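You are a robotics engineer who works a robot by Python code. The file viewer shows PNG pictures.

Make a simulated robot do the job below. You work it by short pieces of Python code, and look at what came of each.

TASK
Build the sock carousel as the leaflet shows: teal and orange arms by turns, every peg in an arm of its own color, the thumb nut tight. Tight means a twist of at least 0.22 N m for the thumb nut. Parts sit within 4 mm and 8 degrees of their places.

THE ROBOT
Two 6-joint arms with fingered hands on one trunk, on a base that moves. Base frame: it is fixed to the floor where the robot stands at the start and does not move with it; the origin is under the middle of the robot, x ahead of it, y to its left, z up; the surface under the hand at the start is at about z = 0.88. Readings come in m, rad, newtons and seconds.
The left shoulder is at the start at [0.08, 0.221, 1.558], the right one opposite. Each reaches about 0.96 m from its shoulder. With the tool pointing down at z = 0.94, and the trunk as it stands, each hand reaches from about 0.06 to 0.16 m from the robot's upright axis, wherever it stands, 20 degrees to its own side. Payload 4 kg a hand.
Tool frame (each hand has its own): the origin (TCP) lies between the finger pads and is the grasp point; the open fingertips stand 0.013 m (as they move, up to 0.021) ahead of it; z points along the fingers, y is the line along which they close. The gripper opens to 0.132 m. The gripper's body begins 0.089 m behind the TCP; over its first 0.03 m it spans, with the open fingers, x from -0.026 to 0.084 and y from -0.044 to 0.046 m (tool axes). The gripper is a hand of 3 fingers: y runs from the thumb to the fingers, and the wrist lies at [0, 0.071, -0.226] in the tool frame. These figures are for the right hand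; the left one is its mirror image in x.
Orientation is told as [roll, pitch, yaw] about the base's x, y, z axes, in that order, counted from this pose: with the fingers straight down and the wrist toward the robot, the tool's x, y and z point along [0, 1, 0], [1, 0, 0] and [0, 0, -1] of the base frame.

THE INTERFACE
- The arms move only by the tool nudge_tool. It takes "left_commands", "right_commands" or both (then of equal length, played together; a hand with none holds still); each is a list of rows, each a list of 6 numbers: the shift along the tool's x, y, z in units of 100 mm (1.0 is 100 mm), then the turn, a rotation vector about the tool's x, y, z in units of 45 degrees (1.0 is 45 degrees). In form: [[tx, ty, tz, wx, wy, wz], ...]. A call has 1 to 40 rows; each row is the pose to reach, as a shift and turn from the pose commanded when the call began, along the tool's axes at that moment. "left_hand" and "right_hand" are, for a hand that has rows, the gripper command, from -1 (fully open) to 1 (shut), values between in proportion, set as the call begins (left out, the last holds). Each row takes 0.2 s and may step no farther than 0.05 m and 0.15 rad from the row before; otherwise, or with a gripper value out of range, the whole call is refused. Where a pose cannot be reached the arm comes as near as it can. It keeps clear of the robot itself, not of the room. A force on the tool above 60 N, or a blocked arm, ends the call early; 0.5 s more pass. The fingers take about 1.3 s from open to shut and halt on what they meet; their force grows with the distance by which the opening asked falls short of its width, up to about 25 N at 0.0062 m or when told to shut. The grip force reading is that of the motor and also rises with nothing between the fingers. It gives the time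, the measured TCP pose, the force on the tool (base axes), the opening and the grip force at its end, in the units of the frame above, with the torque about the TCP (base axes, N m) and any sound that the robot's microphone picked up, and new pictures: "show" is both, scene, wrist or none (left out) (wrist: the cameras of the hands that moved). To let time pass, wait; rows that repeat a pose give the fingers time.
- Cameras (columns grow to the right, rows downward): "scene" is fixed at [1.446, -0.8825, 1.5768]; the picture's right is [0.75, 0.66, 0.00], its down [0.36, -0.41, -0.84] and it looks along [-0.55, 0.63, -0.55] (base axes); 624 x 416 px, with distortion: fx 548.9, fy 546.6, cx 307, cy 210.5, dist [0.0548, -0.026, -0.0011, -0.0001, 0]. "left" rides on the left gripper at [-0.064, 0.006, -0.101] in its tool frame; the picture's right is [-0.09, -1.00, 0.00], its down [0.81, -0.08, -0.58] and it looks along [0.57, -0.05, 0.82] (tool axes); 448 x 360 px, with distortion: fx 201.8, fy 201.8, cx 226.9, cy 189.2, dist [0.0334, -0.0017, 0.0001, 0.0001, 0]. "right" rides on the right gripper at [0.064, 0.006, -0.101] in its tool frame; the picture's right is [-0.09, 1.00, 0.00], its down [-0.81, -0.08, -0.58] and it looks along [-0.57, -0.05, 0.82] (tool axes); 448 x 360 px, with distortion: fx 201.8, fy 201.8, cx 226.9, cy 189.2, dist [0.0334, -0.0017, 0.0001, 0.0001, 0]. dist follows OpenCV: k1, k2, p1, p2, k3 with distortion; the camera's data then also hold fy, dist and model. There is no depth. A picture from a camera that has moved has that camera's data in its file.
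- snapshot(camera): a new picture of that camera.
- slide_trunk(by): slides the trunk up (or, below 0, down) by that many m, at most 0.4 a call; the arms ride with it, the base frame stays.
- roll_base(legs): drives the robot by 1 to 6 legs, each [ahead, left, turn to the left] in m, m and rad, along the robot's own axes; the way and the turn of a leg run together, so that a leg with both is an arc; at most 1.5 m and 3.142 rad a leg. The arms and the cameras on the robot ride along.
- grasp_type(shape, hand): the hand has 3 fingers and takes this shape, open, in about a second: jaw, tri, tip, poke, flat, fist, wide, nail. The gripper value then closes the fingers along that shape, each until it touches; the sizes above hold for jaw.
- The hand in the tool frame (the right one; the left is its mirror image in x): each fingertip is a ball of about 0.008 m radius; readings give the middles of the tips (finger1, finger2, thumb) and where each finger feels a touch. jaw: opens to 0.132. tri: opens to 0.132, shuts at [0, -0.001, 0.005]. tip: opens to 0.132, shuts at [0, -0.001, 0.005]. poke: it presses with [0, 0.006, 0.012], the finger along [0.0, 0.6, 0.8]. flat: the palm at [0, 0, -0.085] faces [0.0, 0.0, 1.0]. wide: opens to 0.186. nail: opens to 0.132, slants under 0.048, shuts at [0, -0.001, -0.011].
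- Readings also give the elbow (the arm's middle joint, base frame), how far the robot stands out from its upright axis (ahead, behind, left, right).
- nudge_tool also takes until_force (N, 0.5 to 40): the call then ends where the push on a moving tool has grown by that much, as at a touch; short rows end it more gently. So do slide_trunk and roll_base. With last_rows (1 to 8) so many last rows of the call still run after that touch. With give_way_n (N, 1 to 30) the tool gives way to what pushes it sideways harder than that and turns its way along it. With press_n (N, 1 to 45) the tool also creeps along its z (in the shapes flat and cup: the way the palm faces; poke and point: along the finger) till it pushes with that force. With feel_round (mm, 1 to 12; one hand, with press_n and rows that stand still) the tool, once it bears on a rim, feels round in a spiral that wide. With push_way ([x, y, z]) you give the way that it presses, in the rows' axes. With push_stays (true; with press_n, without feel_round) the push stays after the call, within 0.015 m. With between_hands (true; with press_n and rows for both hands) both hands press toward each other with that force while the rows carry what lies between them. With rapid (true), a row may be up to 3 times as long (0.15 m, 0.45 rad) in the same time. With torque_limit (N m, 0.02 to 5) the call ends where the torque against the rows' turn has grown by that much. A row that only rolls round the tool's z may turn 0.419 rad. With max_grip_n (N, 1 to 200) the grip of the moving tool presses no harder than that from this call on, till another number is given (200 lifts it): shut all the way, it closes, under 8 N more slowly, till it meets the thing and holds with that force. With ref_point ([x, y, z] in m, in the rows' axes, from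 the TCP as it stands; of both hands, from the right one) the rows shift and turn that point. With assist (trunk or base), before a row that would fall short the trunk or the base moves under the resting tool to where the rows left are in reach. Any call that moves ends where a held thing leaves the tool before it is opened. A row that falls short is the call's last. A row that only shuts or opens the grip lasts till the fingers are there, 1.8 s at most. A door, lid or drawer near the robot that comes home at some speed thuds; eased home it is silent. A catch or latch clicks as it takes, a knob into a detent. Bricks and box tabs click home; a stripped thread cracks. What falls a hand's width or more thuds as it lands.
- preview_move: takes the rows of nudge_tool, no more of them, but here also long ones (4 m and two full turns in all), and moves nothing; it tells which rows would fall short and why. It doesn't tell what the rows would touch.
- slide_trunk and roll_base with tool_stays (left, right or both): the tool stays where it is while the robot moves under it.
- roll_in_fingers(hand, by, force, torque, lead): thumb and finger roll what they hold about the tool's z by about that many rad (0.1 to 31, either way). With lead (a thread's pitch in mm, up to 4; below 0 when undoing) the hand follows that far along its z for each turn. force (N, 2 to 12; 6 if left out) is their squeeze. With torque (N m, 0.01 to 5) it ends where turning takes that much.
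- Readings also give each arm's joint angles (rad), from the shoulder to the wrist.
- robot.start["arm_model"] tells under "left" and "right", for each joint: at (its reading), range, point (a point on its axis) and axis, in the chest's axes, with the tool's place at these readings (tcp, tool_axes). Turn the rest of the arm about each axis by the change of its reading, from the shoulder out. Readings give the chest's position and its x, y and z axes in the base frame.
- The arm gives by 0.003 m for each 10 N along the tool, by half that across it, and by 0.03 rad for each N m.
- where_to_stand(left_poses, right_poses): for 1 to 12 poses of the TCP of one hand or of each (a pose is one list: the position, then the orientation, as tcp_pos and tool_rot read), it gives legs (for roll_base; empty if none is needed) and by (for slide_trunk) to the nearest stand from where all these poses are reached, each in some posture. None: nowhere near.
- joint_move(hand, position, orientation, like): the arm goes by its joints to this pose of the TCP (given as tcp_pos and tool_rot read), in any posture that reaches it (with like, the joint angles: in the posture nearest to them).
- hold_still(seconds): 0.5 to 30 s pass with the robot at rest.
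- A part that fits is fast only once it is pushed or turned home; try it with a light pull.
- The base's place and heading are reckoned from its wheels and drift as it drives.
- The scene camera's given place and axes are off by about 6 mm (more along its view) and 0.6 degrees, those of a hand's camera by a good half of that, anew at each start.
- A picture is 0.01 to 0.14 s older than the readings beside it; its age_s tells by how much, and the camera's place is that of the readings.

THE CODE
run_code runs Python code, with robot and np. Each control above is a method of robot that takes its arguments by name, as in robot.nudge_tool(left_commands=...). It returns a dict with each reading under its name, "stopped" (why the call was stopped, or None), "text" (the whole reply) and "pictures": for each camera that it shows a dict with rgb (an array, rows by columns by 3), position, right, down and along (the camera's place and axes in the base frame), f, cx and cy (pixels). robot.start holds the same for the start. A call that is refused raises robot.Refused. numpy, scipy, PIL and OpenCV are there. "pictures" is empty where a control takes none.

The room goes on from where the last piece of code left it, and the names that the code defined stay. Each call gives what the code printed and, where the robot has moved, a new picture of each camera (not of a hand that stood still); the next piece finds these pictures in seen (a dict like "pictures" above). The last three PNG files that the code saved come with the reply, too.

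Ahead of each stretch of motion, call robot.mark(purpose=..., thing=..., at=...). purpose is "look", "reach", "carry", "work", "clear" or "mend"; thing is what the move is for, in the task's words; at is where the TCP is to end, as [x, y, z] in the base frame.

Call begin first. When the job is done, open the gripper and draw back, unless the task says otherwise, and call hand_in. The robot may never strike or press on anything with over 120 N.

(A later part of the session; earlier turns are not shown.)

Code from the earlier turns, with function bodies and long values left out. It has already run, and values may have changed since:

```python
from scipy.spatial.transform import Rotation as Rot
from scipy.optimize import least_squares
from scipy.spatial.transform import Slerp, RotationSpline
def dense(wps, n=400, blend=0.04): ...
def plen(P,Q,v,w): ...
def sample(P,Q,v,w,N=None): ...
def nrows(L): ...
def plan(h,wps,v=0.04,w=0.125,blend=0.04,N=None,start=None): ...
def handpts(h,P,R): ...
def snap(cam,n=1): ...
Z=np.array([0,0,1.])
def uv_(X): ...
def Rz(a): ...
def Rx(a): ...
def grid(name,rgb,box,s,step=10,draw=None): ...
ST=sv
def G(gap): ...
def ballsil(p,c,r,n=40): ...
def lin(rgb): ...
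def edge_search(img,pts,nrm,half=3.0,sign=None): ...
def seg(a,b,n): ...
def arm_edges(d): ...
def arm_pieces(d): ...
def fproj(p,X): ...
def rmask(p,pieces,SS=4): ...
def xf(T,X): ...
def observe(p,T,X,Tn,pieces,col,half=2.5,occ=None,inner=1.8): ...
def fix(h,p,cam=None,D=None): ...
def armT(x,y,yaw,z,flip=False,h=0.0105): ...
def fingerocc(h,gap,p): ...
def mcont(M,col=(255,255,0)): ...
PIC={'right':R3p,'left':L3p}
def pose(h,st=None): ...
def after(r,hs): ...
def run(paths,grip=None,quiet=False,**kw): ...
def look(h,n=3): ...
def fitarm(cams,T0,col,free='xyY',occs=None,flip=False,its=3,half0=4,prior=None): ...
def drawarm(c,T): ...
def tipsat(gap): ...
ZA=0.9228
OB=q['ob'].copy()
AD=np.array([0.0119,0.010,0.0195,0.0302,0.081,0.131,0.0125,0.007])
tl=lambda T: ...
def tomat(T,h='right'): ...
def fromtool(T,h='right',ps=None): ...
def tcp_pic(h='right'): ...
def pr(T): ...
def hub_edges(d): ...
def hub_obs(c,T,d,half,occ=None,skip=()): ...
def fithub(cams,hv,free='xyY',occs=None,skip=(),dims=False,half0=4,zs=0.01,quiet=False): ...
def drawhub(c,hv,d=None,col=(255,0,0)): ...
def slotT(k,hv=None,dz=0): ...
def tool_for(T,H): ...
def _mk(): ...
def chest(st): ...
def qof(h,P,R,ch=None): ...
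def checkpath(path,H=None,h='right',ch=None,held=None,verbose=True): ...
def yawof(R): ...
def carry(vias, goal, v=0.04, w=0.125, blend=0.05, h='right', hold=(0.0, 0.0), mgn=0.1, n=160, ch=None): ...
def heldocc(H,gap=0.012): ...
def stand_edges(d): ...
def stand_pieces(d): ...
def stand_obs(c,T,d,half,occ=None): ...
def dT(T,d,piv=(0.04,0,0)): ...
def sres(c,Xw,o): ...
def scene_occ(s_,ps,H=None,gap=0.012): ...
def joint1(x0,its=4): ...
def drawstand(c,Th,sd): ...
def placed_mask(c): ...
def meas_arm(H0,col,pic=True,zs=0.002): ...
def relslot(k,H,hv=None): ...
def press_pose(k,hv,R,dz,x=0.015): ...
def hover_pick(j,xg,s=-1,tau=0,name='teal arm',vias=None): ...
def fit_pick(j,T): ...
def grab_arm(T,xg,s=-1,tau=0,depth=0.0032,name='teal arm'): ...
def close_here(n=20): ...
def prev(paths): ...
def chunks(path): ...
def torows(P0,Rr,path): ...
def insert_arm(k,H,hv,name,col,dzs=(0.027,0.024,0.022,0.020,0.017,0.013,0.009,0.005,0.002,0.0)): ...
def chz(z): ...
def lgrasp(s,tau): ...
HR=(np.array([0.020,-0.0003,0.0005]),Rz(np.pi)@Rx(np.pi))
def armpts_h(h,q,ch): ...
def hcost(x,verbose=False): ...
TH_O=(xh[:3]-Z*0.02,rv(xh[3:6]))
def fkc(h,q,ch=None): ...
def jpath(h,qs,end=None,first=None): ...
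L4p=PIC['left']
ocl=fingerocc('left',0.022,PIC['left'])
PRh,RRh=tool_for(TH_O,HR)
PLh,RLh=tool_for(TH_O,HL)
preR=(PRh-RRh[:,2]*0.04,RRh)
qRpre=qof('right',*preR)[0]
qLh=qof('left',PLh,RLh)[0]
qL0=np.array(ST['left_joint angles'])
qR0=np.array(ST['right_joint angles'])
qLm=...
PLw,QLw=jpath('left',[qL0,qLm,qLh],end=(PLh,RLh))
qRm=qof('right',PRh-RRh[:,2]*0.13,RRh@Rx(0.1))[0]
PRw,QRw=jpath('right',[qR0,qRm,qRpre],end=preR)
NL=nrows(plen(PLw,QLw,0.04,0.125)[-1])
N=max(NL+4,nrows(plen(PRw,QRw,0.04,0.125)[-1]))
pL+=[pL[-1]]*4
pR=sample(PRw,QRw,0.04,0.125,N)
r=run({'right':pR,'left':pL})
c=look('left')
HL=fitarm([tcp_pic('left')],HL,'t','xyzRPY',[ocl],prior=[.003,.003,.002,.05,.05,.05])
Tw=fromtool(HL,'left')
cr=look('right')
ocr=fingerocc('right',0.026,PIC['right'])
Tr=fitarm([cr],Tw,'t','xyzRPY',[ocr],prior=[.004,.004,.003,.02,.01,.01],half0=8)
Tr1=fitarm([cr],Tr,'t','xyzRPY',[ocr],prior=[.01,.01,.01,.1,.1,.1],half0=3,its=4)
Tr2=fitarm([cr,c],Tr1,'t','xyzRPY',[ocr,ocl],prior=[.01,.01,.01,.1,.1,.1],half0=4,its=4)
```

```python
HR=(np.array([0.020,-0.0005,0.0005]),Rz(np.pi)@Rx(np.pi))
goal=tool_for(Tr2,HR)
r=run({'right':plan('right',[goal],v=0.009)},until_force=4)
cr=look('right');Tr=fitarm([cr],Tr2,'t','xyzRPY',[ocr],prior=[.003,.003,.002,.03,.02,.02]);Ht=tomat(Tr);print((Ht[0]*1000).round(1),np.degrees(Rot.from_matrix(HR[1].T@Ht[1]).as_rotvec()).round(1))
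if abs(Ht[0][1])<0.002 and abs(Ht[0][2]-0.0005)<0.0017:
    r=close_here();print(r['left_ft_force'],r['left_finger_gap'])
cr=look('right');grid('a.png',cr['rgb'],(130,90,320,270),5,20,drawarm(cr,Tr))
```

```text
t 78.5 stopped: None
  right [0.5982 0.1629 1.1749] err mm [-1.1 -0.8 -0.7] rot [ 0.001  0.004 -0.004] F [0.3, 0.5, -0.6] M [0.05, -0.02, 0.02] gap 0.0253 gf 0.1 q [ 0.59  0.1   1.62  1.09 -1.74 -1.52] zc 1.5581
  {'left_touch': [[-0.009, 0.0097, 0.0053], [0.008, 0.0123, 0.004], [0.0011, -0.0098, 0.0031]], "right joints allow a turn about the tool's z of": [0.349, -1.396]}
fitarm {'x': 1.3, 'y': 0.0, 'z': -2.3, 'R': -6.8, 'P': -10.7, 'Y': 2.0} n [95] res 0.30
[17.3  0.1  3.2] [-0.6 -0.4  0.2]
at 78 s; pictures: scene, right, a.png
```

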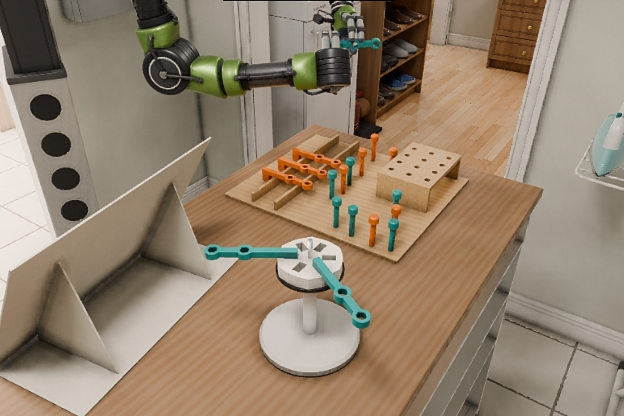

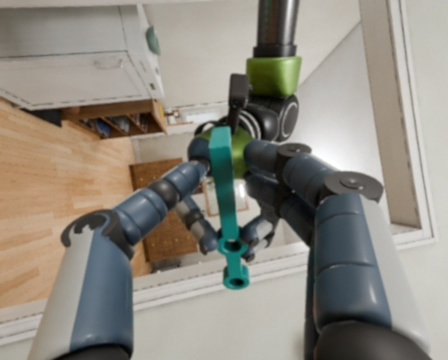

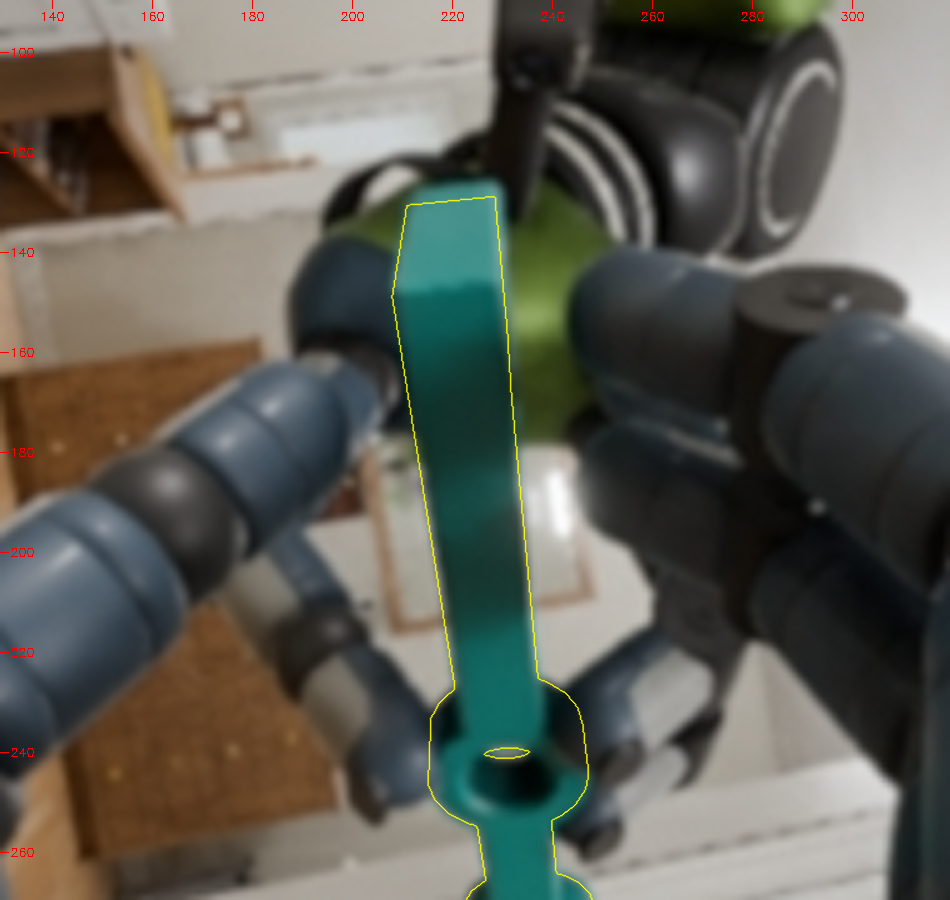

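```python
def end_edges(c,T,half=4):
    # top end edge of the bar and bottom end edge of the tenon, by colour gradient
    o=[]
    for z in(0,-AD[3]):
        X,Tn=seg([0,-0.004,z],[0,0.004,z],6);Xw=xf(T,X);uv=fproj(c,Xw);t=fproj(c,Xw+Tn@T[1].T*1e-4)-uv;t/=np.linalg.norm(t,axis=1)[:,None];n=np.c_[-t[:,1],t[:,0]]
        off,g=edge_search(lin(c['rgb']),uv,n,half);k=(g>0.03)&(np.abs(off)<half-0.2);o.append((X[k],(uv+off[:,None]*n)[k],n[k]))
    return [np.concatenate([a[i] for a in o]) for i in range(3)]
cl=look('left');X,Tn=arm_edges(AD);pcs=arm_pieces(AD)
for usel in(0,1):
    v=np.zeros(9)
    for it in range(4):
        Tt=dT(Tr2,v[:6]);Tl=(Tt[0]+v[6:],Tt[1]);O1=observe(cr,Tt,X,Tn,pcs,'t',3,ocr);O2=observe(cl,Tl,X,Tn,pcs,'t',4,ocl);E=end_edges(cr,Tt,5)
        def f(v):
            Tt=dT(Tr2,v[:6]);return np.r_[sres(cr,xf(Tt,X),O1)/0.5,usel*sres(cl,xf(Tt,X)+v[6:],O2)/0.5,3*((fproj(cr,xf(Tt,E[0]))-E[1])*E[2]).sum(1)/0.5,v/[.004,.004,.004,.03,.03,.03,.0005,.0005,.0005]]
        v=least_squares(f,v,loss='soft_l1',x_scale=0.001).x
    Tr=dT(Tr2,v[:6]);Ht=tomat(Tr);print((Ht[0]*1000).round(1),np.degrees(Rot.from_matrix(HR[1].T@Ht[1]).as_rotvec()).round(1),v[6:],len(E[0]))
grid('a.png',cr['rgb'],(170,110,290,300),6,20,drawarm(cr,Tr));grid('b.png',cl['rgb'],(140,0,380,200),5,20,drawarm(cl,Tr)+[(ballsil(cl,xf(pose('right'),np.array(t)),0.008),(255,0,255)) for t in tipsat(0.026)])
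```

```text
[20.4  0.5 -2.8] [-0.9  1.4  0.2] [0. 0. 0.] 12
[20.3  0.5 -2.6] [-0.9  1.3  0.2] [ 0.0038  0.0021 -0.001 ] 12
at 78 s; pictures: a.png, b.png
```

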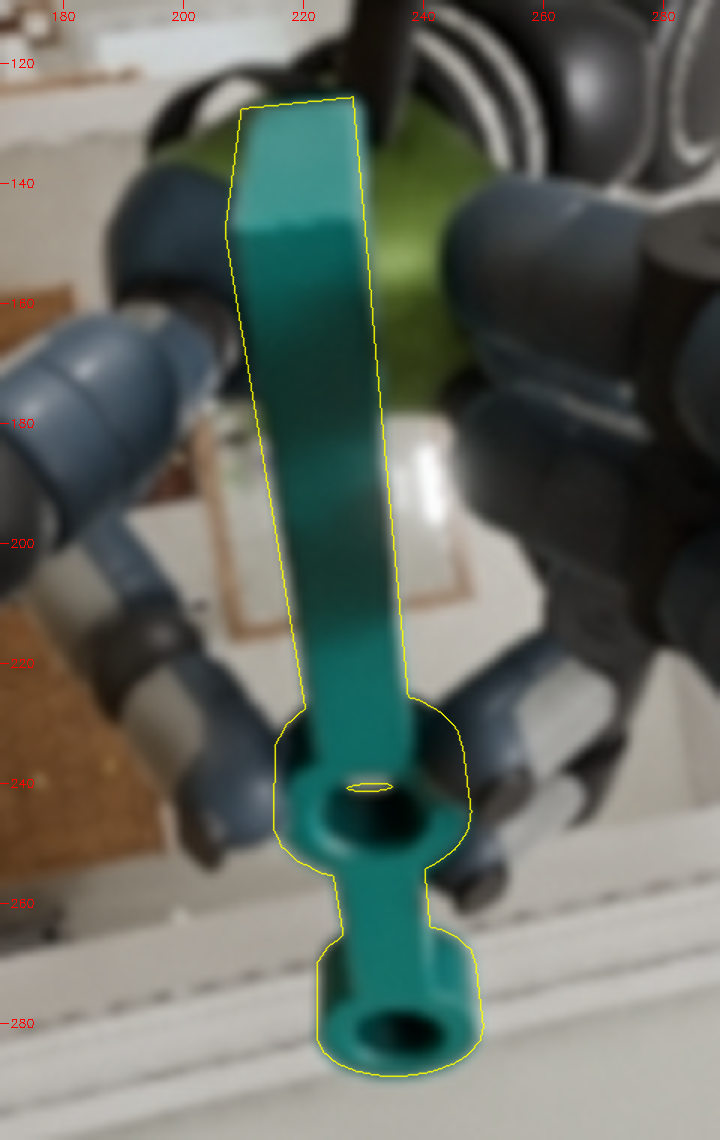

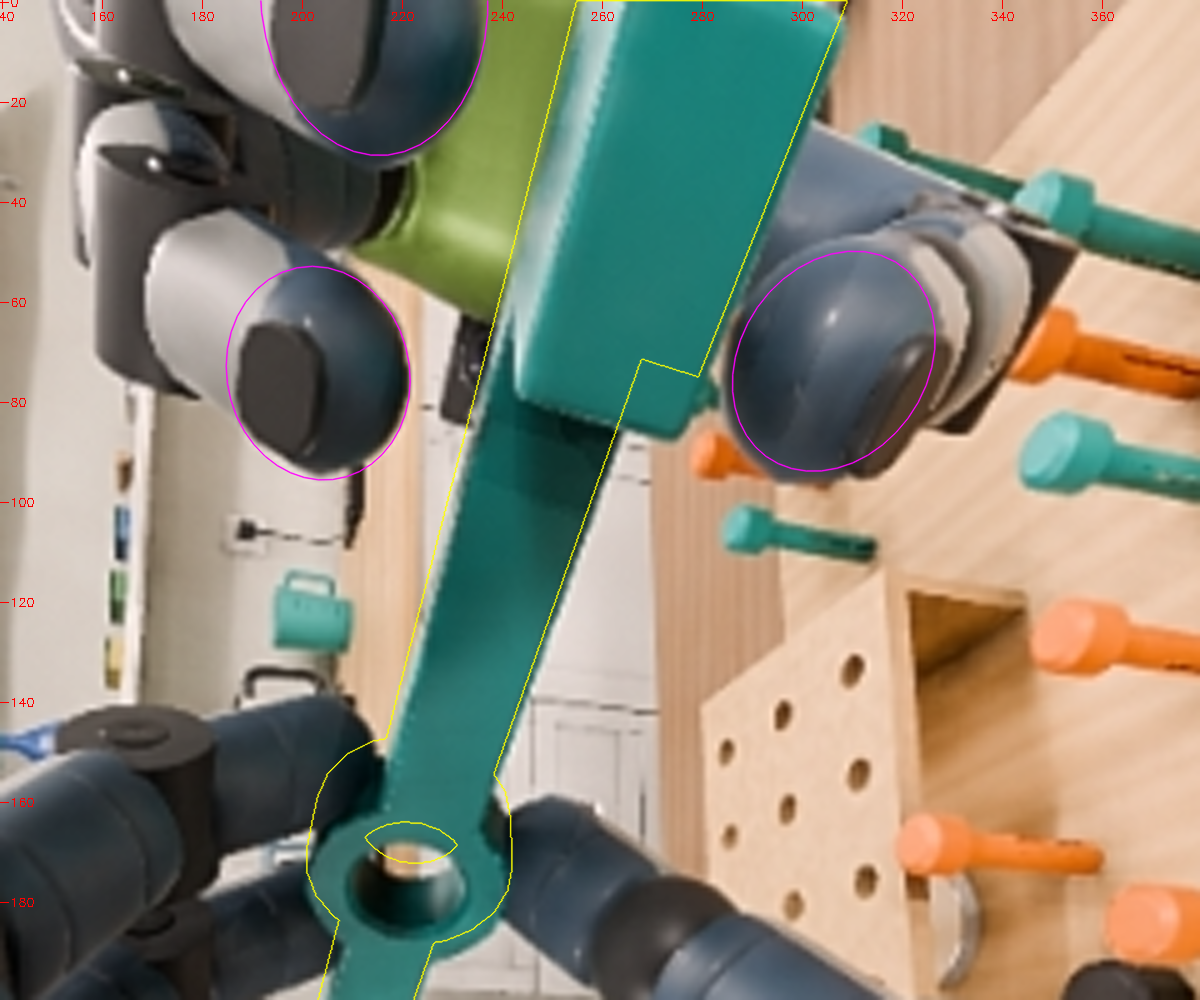

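```python
cl4=fix('left',L4p);oc4=fingerocc('left',0.04,L4p)
v=np.r_[np.zeros(6),AD,np.zeros(4)];T50=armT(*OB[5],ZA,True,0.010);T50=fitarm([cl4],T50,'t','xyzY',[oc4],half0=7)
for it in range(5):
    Tt=dT(Tr2,v[:6]);d=v[6:14];X,Tn=arm_edges(d);pcs=arm_pieces(d);T4_=dT(T50,np.r_[v[14:17],0,0,v[17]])
    O1=observe(cr,Tt,X,Tn,pcs,'t',3.5,ocr);O2=observe(cl,Tt,X,Tn,pcs,'t',6 if it<3 else 2.5,ocl);O3=observe(cl4,T4_,X,Tn,pcs,'t',3,oc4);E=end_edges(cr,Tt,5);Ez=E[0][:,2]<-0.01
    def f(v):
        Tt=dT(Tr2,v[:6]);d=v[6:14];X,_=arm_edges(d);XE=E[0].copy();XE[Ez,2]=-d[3]
        return np.r_[sres(cr,xf(Tt,X),O1)/0.5,sres(cl,xf(Tt,X),O2)/0.5,sres(cl4,xf(dT(T50,np.r_[v[14:17],0,0,v[17]]),X),O3)/0.5,2*((fproj(cr,xf(Tt,XE))-E[1])*E[2]).sum(1)/0.5,np.tile((d-AD)/0.001,3)]
    s=least_squares(f,v,loss='soft_l1',x_scale=0.001);v=s.x
Tr=dT(Tr2,v[:6]);Ht=tomat(Tr);print((Ht[0]*1000).round(1),np.degrees(Rot.from_matrix(HR[1].T@Ht[1]).as_rotvec()).round(1),v[6:14],np.median(np.abs(s.fun))*.5)
dd=v[6:14];dr=lambda c,T:mcont(rmask(c,[xf(T,p) for p in arm_pieces(dd)]))
grid('a.png',cr['rgb'],(170,110,290,300),5,20,dr(cr,Tr));grid('b.png',cl['rgb'],(140,0,380,250),4,20,dr(cl,Tr));grid('c.png',cl4['rgb'],(180,0,280,210),5,20,dr(cl4,dT(T50,np.r_[v[14:17],0,0,v[17]])))
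```

```text
fitarm {'x': 2.0, 'y': -0.5, 'z': 1.0, 'Y': -1.6} n [103] res 0.18
[19.2  0.2 -0.1] [-0.1  0.4  0.1] [0.0114 0.0109 0.0208 0.0329 0.0818 0.1308 0.012  0.0073] 0.24919876496692941
at 78 s; pictures: a.png, b.png, c.png
```

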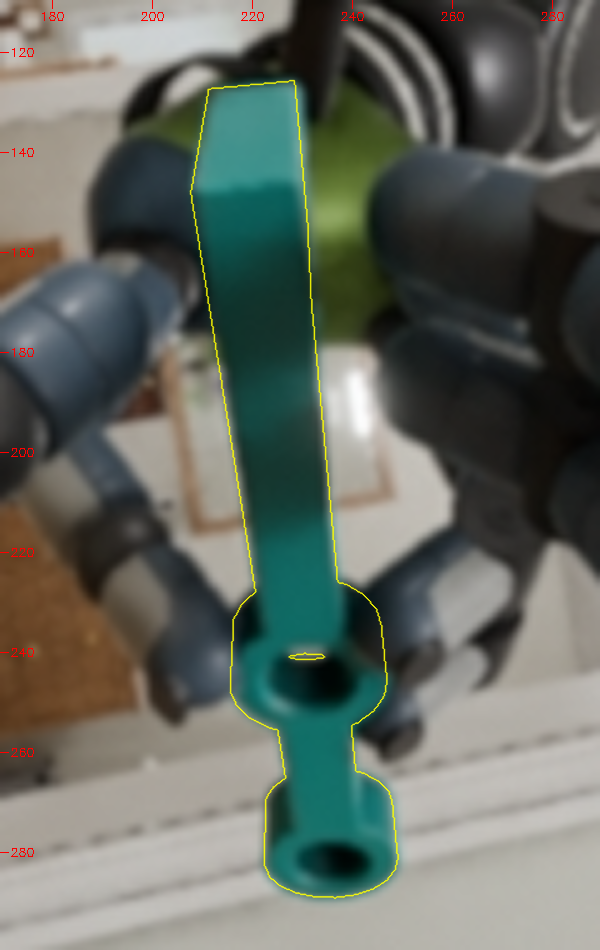

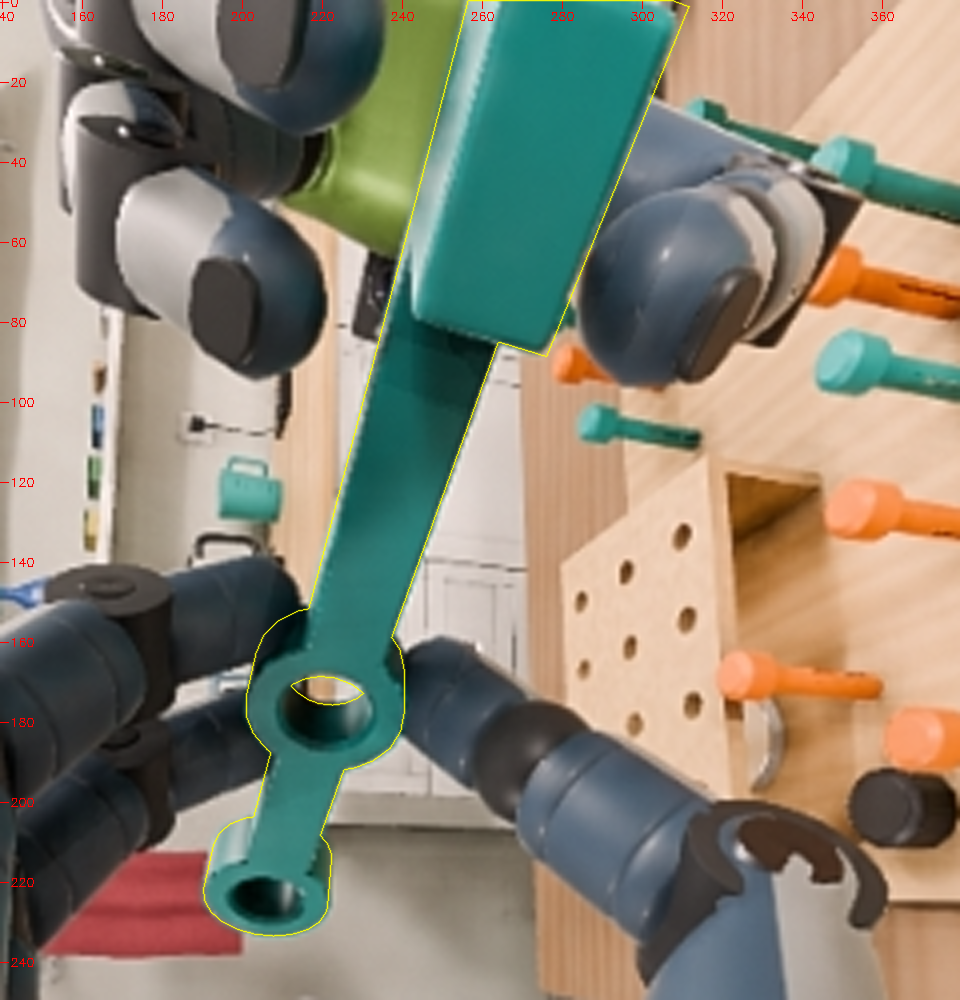

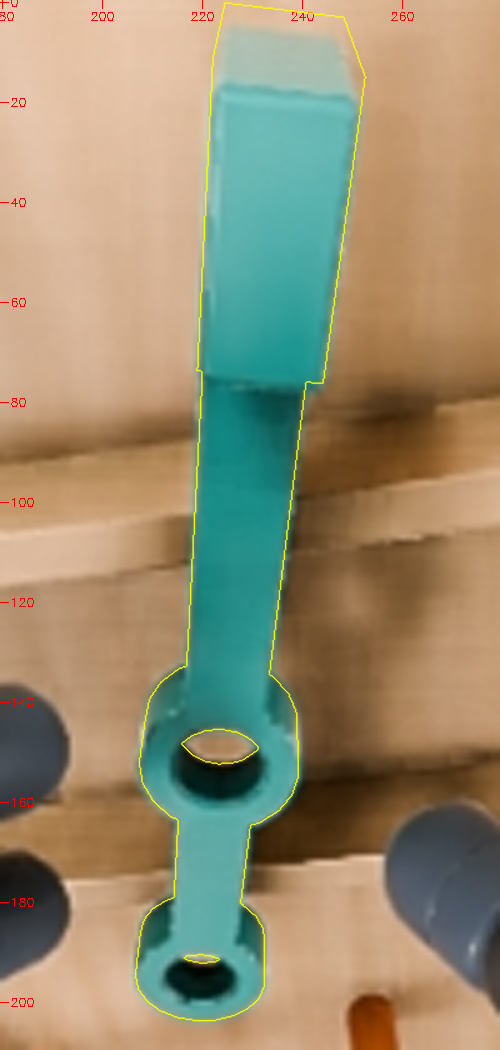

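```python
AD=np.array([0.0118,0.010,0.0198,0.031,0.081,0.131,0.0124,0.007])
r=close_here();print(r['left_ft_force'],r['left_finger_gap'],r.get('left_touch'))
H=tomat(Tr);H=(H[0]*[1,0,1]+[0,-0.0003,0],H[1])
def cat(*segs):
    P=[segs[0][0]];Q=[segs[0][1]]
    for a,b in segs[1:]:P.append(a[1:]);Q.append(b[1:])
    return np.concatenate(P),Rot.concatenate(Q)
def smooth(PQ,k=12,n=300):
    P,Q=PQ;s=plen(P,Q,0.04,0.125);u=np.linspace(0,s[-1],n);P=np.array([np.interp(u,s,P[:,j]) for j in range(3)]).T;Qq=Slerp(s,Q)(np.clip(u,0,s[-1])).as_quat()
    for i in range(1,n):
        if Qq[i]@Qq[i-1]<0:Qq[i]=-Qq[i]
    def sm(A):
        Ap=np.r_[2*A[0]-A[k:0:-1],A,2*A[-1]-A[-2:-k-2:-1]];return np.array([np.convolve(Ap[:,j],np.ones(2*k+1)/(2*k+1),'valid') for j in range(A.shape[1])]).T
    return sm(P),Rot.from_quat(sm(Qq))
goal=tool_for(slotT(1,dz=0.031),H);gup=(goal[0]+Z*0.05,goal[1]);P,R=pose('right');bk=(P-R[:,2]*0.03,R)
qa=qof('right',*bk)[0];qb=qof('right',*gup)[0];qm=(qa+qb)/2+np.array([-0.08,0.1,0,0,0,0.1,0])
PQ=smooth(cat(dense([(P,R),bk],n=20),jpath('right',[qa,qm,qb],first=bk,end=gup),dense([gup,goal],n=20)),k=8)
pR=sample(*PQ,0.045,0.138);checkpath(pR,H)
PL_,RL_=pose('left');bl=(PL_-RL_[:,2]*0.06,RL_);qrest=np.array([-0.05,0.15,0,1.85,0,-1.8,-0.6])
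PQL=smooth(cat(dense([(PL_,RL_),bl],n=20),jpath('left',[qof('left',*bl)[0],qrest],first=bl)))
pL=sample(*PQL,0.04,0.125,22);pL+=[pL[-1]]*(len(pR)-len(pL));checkpath(pL[:22],h='left')
for a,b in zip(pR,pL):
    A=xf(a,xf(H,np.array([[0,0,-0.031],[0.07,0,0],[0.144,0,-0.01]])))
    print(uv_(a[0]),'z',uv_(a[1][:,2]).round(2),'tip',uv_(A[2]),'ten',uv_(A[0]),'L',uv_(b[0]),'%.3f'%np.linalg.norm(A-b[0],axis=1).min(),handpts('right',*a)[:,2].min().round(3))
print(len(pR),prev({'right':pR,'left':pL}) if len(pR)<=40 else '')
```

```text
t 80.1 stopped: None
  right [0.5983 0.163  1.1746] err mm [ 0.   0.1 -0.3] rot [-0.     0.002 -0.   ] F [-0.8, 1.1, 0.9] M [0.02, 0.05, 0.0] gap 0.008 gf 20.2 q [ 0.59  0.1   1.62  1.09 -1.74 -1.52] zc 1.5581
  {'left_mean force': [-0.03, -0.21, 0.0], 'left_touch': [[-0.0088, 0.01, 0.0047], [0.0082, 0.0123, 0.0043], [0.0013, -0.0098, 0.0024]], 'right_mean force': [-0.34, 0.06, 0.06], 'right_touch': [[0.0117, 0.0074, 0.0054], [-0.0107, 0.0071, 0.0058], [0.0004, -0.0052, 0.0033]], "right joints allow a turn about the tool's z of": [0.349, -1.396]}
[0.7, 0.1, -0.4] 0.0179 [[-0.0088, 0.01, 0.0047], [0.0082, 0.0123, 0.0043], [0.0013, -0.0098, 0.0024]]
rows 39 margin 0.18 D 0.595 leaf(hand) 0.192 leaf(arm) 0.133 elbowz 1.19 dq 0.13 q end [ 1.38  0.49  1.41  0.23 -1.25  2.82]
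rows 22 margin 0.21 D 0.703 leaf(hand) 0.523 leaf(arm) 9.000 elbowz 9.00 dq 0.07 q end [-0.05  0.15  1.85 -0.   -1.8  -0.6 ]
[0.6278 0.0762 1.172 ] z [-0.53  0.83  0.19] tip [0.727  0.1524 1.1751] ten [0.5949 0.0912 1.1775] L [0.6543 0.1343 1.1782] 0.035 1.072
[0.6566 0.0691 1.1703] z [-0.46  0.87  0.17] tip [0.7611 0.1377 1.1651] ten [0.6252 0.0869 1.1764] L [0.6413 0.1479 1.1817] 0.063 1.07
[0.6849 0.0742 1.1718] z [-0.36  0.92  0.14] tip [0.7951 0.1312 1.1558] ten [0.6559 0.0954 1.1785] L [0.6251 0.1652 1.1844] 0.077 1.073
[0.7138 0.0772 1.173 ] z [-0.25  0.96  0.11] tip [0.828  0.1213 1.147 ] ten [0.6877 0.1016 1.1802] L [0.6104 0.1821 1.1767] 0.112 1.076
[0.7431 0.0777 1.1741] z [-0.14  0.99  0.07] tip [0.8593 0.1079 1.1388] ten [0.7202 0.1052 1.1815] L [0.5976 0.1967 1.164 ] 0.154 1.08
[0.7725 0.0756 1.175 ] z [-0.03  1.    0.03] tip [0.8886 0.0913 1.1312] ten [0.7532 0.1058 1.1825] L [0.5841 0.2109 1.1524] 0.201 1.084
[0.8017 0.071  1.1759] z [ 0.08  1.   -0.01] tip [0.9156 0.072  1.1242] ten [0.7863 0.1034 1.1833] L [0.57   0.2245 1.1419] 0.251 1.088
[0.8303 0.0638 1.1768] z [ 0.19  0.98 -0.06] tip [0.9399 0.0502 1.1179] ten [0.8192 0.0979 1.1838] L [0.5552 0.2376 1.1325] 0.303 1.089
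[0.8581 0.054  1.1776] z [ 0.3   0.95 -0.1 ] tip [0.9612 0.0265 1.1123] ten [0.8514 0.0893 1.1843] L [0.5397 0.2501 1.1241] 0.356 1.09
[0.8847 0.0417 1.1783] z [ 0.4   0.91 -0.14] tip [0.9794 0.0013 1.1073] ten [0.8826 0.0777 1.1845] L [0.5237 0.262  1.1167] 0.409 1.092
[0.9099 0.0272 1.1791] z [ 0.49  0.85 -0.19] tip [ 0.9944 -0.025   1.103 ] ten [0.9124 0.0632 1.1846] L [0.5071 0.2734 1.1104] 0.463 1.094
[0.9335 0.0105 1.1797] z [ 0.57  0.79 -0.23] tip [ 1.0061 -0.0519  1.0991] ten [0.9405 0.046  1.1845] L [0.4899 0.2841 1.1052] 0.516 1.097
[ 0.9551 -0.0081  1.1801] z [ 0.64  0.71 -0.27] tip [ 1.0145 -0.0788  1.0957] ten [0.9666 0.0264 1.1842] L [0.4722 0.2941 1.1009] 0.568 1.099
[ 0.9747 -0.0284  1.1804] z [ 0.71  0.63 -0.32] tip [ 1.0198 -0.1054  1.0927] ten [0.9904 0.0044 1.1836] L [0.454  0.3035 1.0977] 0.620 1.102
[ 0.992  -0.0502  1.1805] z [ 0.75  0.55 -0.36] tip [ 1.0221 -0.1313  1.0901] ten [ 1.0117 -0.0194  1.1826] L [0.4352 0.3121 1.0954] 0.671 1.104
[ 1.007  -0.0731  1.1803] z [ 0.79  0.46 -0.41] tip [ 1.0216 -0.1561  1.0878] ten [ 1.0303 -0.045   1.1813] L [0.4161 0.32   1.0942] 0.720 1.107
[ 1.0196 -0.0969  1.1797] z [ 0.81  0.37 -0.45] tip [ 1.0186 -0.1796  1.0858] ten [ 1.0462 -0.0718  1.1796] L [0.3964 0.3271 1.0938] 0.767 1.109
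[ 1.0299 -0.1214  1.1788] z [ 0.82  0.28 -0.49] tip [ 1.0135 -0.2014  1.084 ] ten [ 1.0591 -0.0996  1.1774] L [0.3764 0.3333 1.0945] 0.809 1.111
[ 1.0376 -0.1463  1.1775] z [ 0.82  0.19 -0.54] tip [ 1.0064 -0.2214  1.0825] ten [ 1.0692 -0.1281  1.1748] L [0.356  0.3388 1.096 ] 0.843 1.113
[ 1.0431 -0.1712  1.1758] z [ 0.81  0.1  -0.58] tip [ 0.9979 -0.2395  1.0812] ten [ 1.0764 -0.1569  1.1716] L [0.3353 0.3433 1.0984] 0.876 1.115
[ 1.0463 -0.1961  1.1738] z [ 0.78  0.03 -0.62] tip [ 0.9882 -0.2555  1.0803] ten [ 1.0809 -0.1856  1.1681] L [0.3214 0.3458 1.1005] 0.898 1.116
[ 1.0474 -0.2205  1.1716] z [ 0.75 -0.05 -0.66] tip [ 0.9779 -0.2693  1.0797] ten [ 1.0826 -0.214   1.1643] L [0.3144 0.347  1.1016] 0.906 1.117
[ 1.0466 -0.2443  1.1691] z [ 0.7  -0.11 -0.7 ] tip [ 0.9673 -0.2811  1.0796] ten [ 1.082  -0.2418  1.1602] L [0.3144 0.347  1.1016] 0.906 1.118
[ 1.0441 -0.2673  1.1666] z [ 0.65 -0.17 -0.74] tip [ 0.9569 -0.2909  1.08  ] ten [ 1.079  -0.2687  1.1559] L [0.3144 0.347  1.1016] 0.906 1.119
[ 1.0401 -0.2893  1.1639] z [ 0.59 -0.21 -0.78] tip [ 0.9469 -0.2987  1.0809] ten [ 1.0741 -0.2945  1.1516] L [0.3144 0.347  1.1016] 0.904 1.12
[ 1.0347 -0.3103  1.1613] z [ 0.53 -0.25 -0.81] tip [ 0.9378 -0.3048  1.0824] ten [ 1.0673 -0.3189  1.1472] L [0.3144 0.347  1.1016] 0.902 1.121
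[ 1.0284 -0.33    1.1588] z [ 0.47 -0.27 -0.84] tip [ 0.9299 -0.3094  1.0844] ten [ 1.0591 -0.3418  1.143 ] L [0.3144 0.347  1.1016] 0.900 1.122
[ 1.0212 -0.3485  1.1564] z [ 0.4  -0.29 -0.87] tip [ 0.9234 -0.3127  1.0871] ten [ 1.0497 -0.3632  1.1389] L [0.3144 0.347  1.1016] 0.898 1.123
[ 1.0134 -0.3658  1.1542] z [ 0.33 -0.29 -0.9 ] tip [ 0.9186 -0.3151  1.0903] ten [ 1.0393 -0.3829  1.1349] L [0.3144 0.347  1.1016] 0.896 1.123
[ 1.0053 -0.3818  1.1522] z [ 0.27 -0.28 -0.92] tip [ 0.9156 -0.3168  1.0941] ten [ 1.0284 -0.4009  1.1313] L [0.3144 0.347  1.1016] 0.896 1.124
[ 0.9971 -0.3965  1.1505] z [ 0.21 -0.26 -0.94] tip [ 0.9145 -0.3183  1.0984] ten [ 1.0171 -0.4172  1.128 ] L [0.3144 0.347  1.1016] 0.896 1.125
[ 0.989  -0.4101  1.1491] z [ 0.16 -0.24 -0.96] tip [ 0.9155 -0.3199  1.1033] ten [ 1.0059 -0.4319  1.125 ] L [0.3144 0.347  1.1016] 0.898 1.126
[ 0.9812 -0.4227  1.1481] z [ 0.11 -0.2  -0.97] tip [ 0.9185 -0.3219  1.1087] ten [ 0.9948 -0.445   1.1225] L [0.3144 0.347  1.1016] 0.901 1.128
[ 0.974  -0.4344  1.1474] z [ 0.07 -0.16 -0.98] tip [ 0.9236 -0.3247  1.1146] ten [ 0.9843 -0.4568  1.1204] L [0.3144 0.347  1.1016] 0.907 1.129
[ 0.9673 -0.4453  1.1471] z [ 0.03 -0.12 -0.99] tip [ 0.9305 -0.3287  1.1209] ten [ 0.9746 -0.4673  1.1188] L [0.3144 0.347  1.1016] 0.915 1.131
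[ 0.9615 -0.4557  1.1472] z [ 0.01 -0.07 -1.  ] tip [ 0.9391 -0.3341  1.1278] ten [ 0.9657 -0.4769  1.1177] L [0.3144 0.347  1.1016] 0.925 1.132
[ 0.9564 -0.4657  1.1405] z [-0.   -0.01 -1.  ] tip [ 0.9491 -0.3414  1.1278] ten [ 0.9579 -0.4856  1.1099] L [0.3144 0.347  1.1016] 0.937 1.127
[ 0.9546 -0.4694  1.1127] z [-0.    0.01 -1.  ] tip [ 0.9532 -0.3447  1.1025] ten [ 0.9551 -0.4887  1.0817] L [0.3144 0.347  1.1016] 0.942 1.099
[ 0.9546 -0.4696  1.098 ] z [-0.    0.01 -1.  ] tip [ 0.9534 -0.3449  1.088 ] ten [ 0.955  -0.4889  1.067 ] L [0.3144 0.347  1.1016] 0.942 1.085
39 True
at 80 s; pictures: scene, right
```

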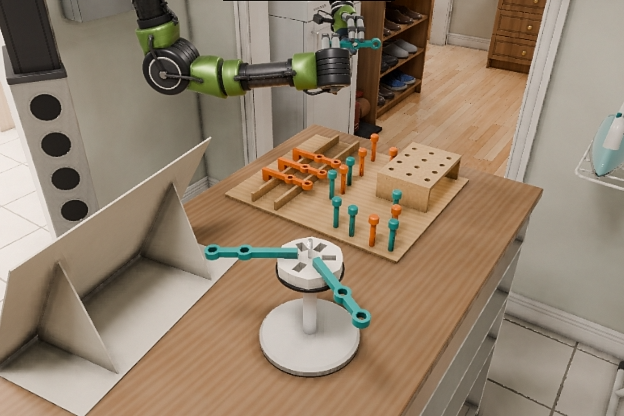

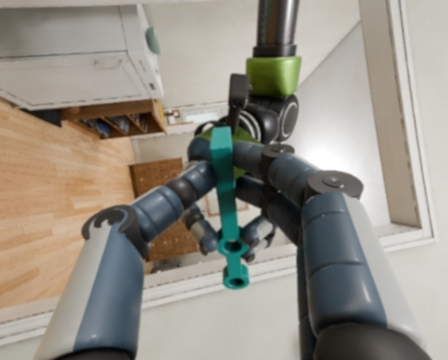

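```python
PL_,RL_=pose('left')
r=run({'left':[(PL_,RL_),(PL_,RL_),(PL_-RL_[:,2]*0.01,RL_),(PL_-RL_[:,2]*0.03,RL_)]},grip={'left':G(0.045)})
if r['right_finger_gap']>0.006:
    PL_,RL_=pose('left');bl=(PL_-RL_[:,2]*0.03,RL_)
    PQL=smooth(cat(dense([(PL_,RL_),bl],n=20),jpath('left',[qof('left',*bl)[0],qrest],first=bl)));pL=sample(*PQL,0.04,0.125,20);pL+=[pL[-1]]*(len(pR)-len(pL))
    assert prev({'right':pR,'left':pL})
    robot.mark(purpose='carry',thing='teal arm',at=list(tool_for(slotT(1),H)[0]))
    r=run({'right':pR,'left':pL})
    H,hv=meas_arm(H,'t');relslot(1,H,hv)
```

```text
t 82.3 stopped: None
  left [0.6144 0.2255 1.1812] err mm [-2.3 -2.4 -0.7] rot [0.002 0.004 0.   ] F [0.5, -0.4, 0.6] M [-0.03, -0.03, 0.03] gap 0.0459 gf 0.1 q [-0.41  0.81  0.78  0.7  -1.57 -1.38] zc 1.5575
  {'right_touch': [[0.0122, 0.0064, 0.0045], [-0.0112, 0.0073, 0.0033], [0.0005, -0.0047, 0.0046]], "left joints allow a turn about the tool's z of": [1.571, -0.349]}
t 90.5 stopped: None
  right [ 1.0066 -0.3457  1.099 ] err mm [0.7 0.5 1. ] rot [-0.002 -0.002 -0.   ] F [-0.1, 0.3, -0.4] M [-0.04, 0.01, 0.01] gap 0.0078 gf 19.7 q [ 1.38  0.49  1.43  0.23 -1.26  2.82] zc 1.5572
  left [0.269  0.3845 1.1006] err mm [ 0.7  0.8 -0.4] rot [-0.001 -0.001  0.004] F [0.0, -0.1, 0.4] M [0.04, 0.0, -0.02] gap 0.0459 gf 0.0 q [-0.04  0.15  1.85  0.   -1.8  -0.6 ] zc 1.5572
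  {'right_touch': [[0.0119, 0.0069, 0.0051], [-0.0121, 0.0068, 0.0047], [-0.0004, -0.0051, 0.0043]], "left joints allow a turn about the tool's z of": [2.094, -3.665], "right joints allow a turn about the tool's z of": [0.175, -1.745]}
meas n [65, 36, 72, 27, 72, 63] res 0.14 dtool [ 0.5 -0.7  1.4 -1.6 -0.3 -0. ] H (array([19. ,  1. , -0.6]), array([  -2.14,    1.2 , -179.87])) dhub [0.  0.  1.7]
tenon tip vs seat mm [-0.7 -0.3 33.8] rot deg [-0.71  1.18 -0.43]
at 90 s; pictures: scene, right, left, a.png, b.png
```

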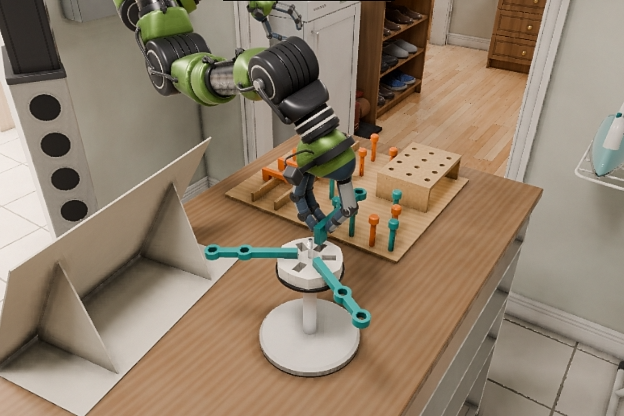

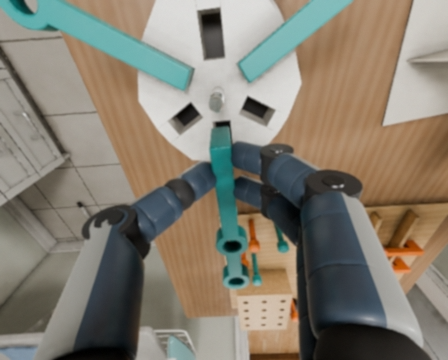

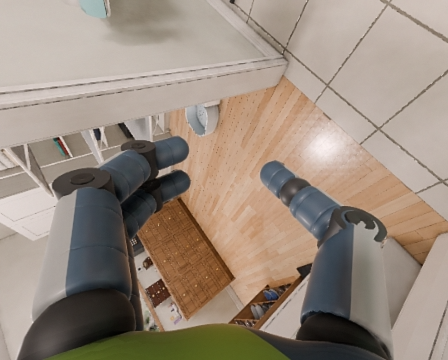

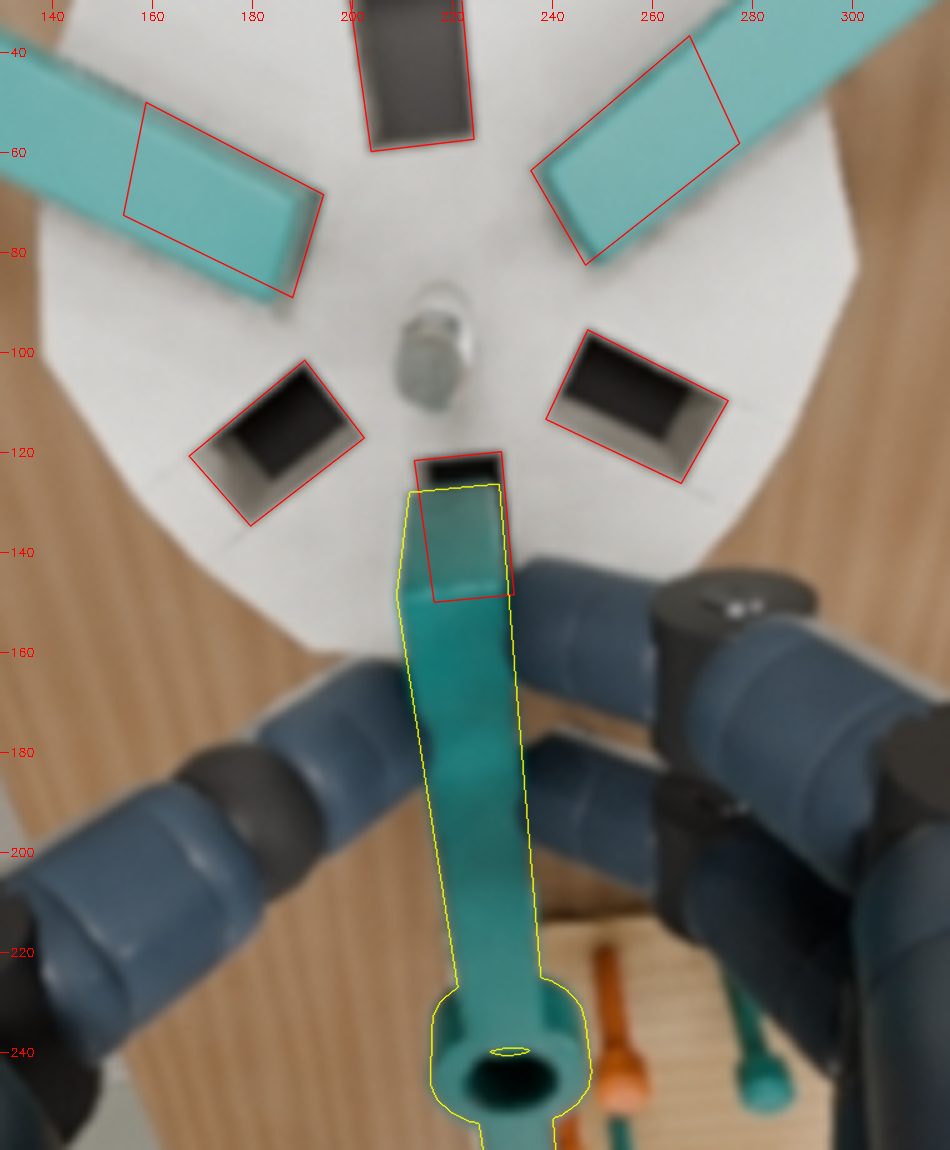

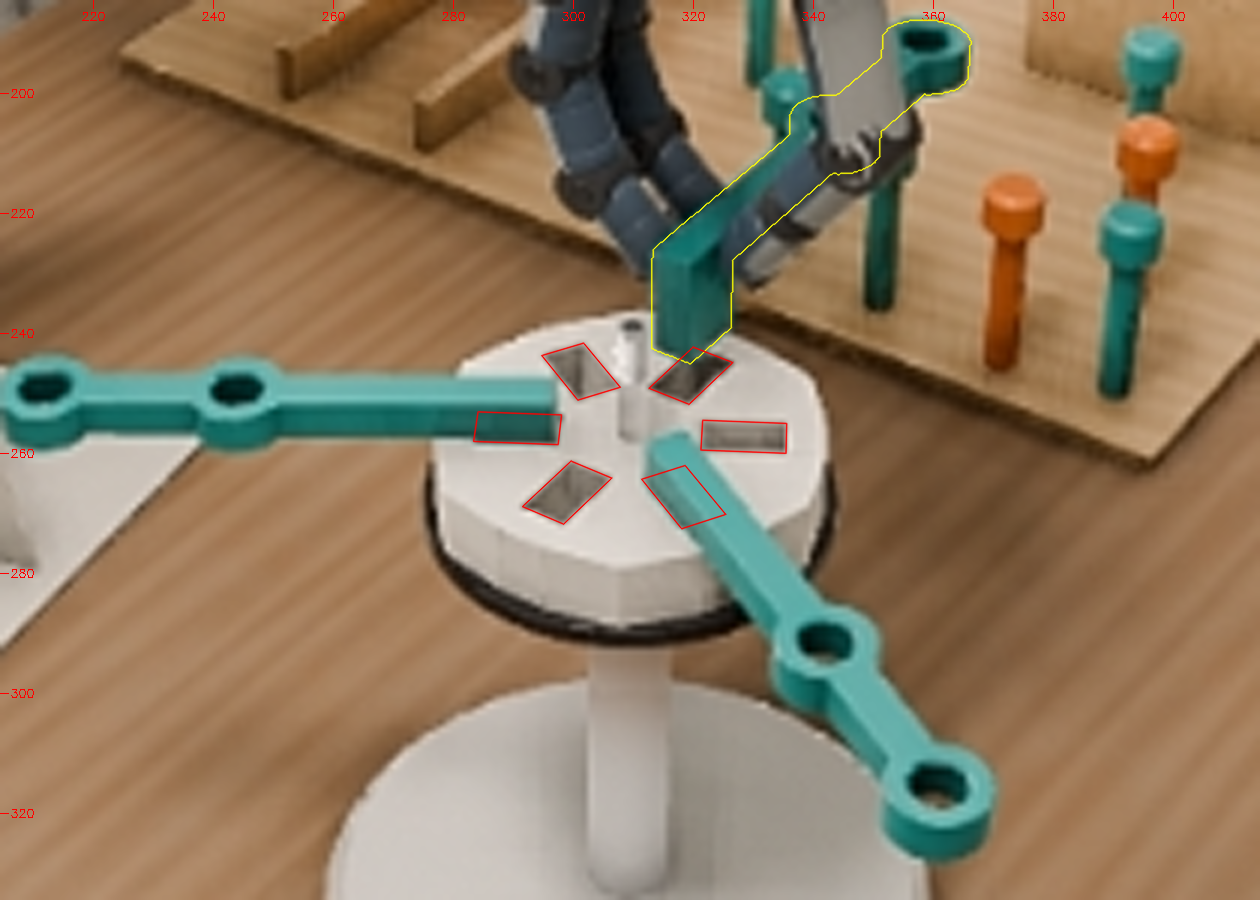

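```python
RH2=PIC['right']
H2,hv2=insert_arm(1,H,hv,'teal arm','t',dzs=(0.030,0.026,0.023,0.021,0.018,0.014,0.010,0.006,0.0035,0.0022))
```

```text
t 92.6 stopped: None
  right [ 1.0068 -0.3463  1.0709] err mm [-0.3  0.   1.8] rot [-0.001  0.003  0.001] F [0.4, 0.3, 2.3] M [-0.05, -0.03, -0.02] gap 0.0078 gf 20.0 q [ 1.38  0.49  1.35  0.25 -1.2   2.79] zc 1.5573
  {'right_touch': [[0.0124, 0.0077, 0.0048], [-0.012, 0.0074, 0.0037], [0.0009, -0.0063, 0.0052]], "right joints allow a turn about the tool's z of": [0.175, -2.094]}
meas n [65, 22, 58, 21, 46, 53] res 0.15 dtool [-0.4 -0.3  0.4 -6.3 -0.8  1.1] H (array([18.8,  1. , -0.7]), array([  -2.27,    3.02, -179.95])) dhub [-0.  -0.1  3.6]
tenon tip vs seat mm [-0.1  0.   4.6] rot deg [-0.99  0.46  0.11]
at 93 s; pictures: scene, right, a.png, b.png
```

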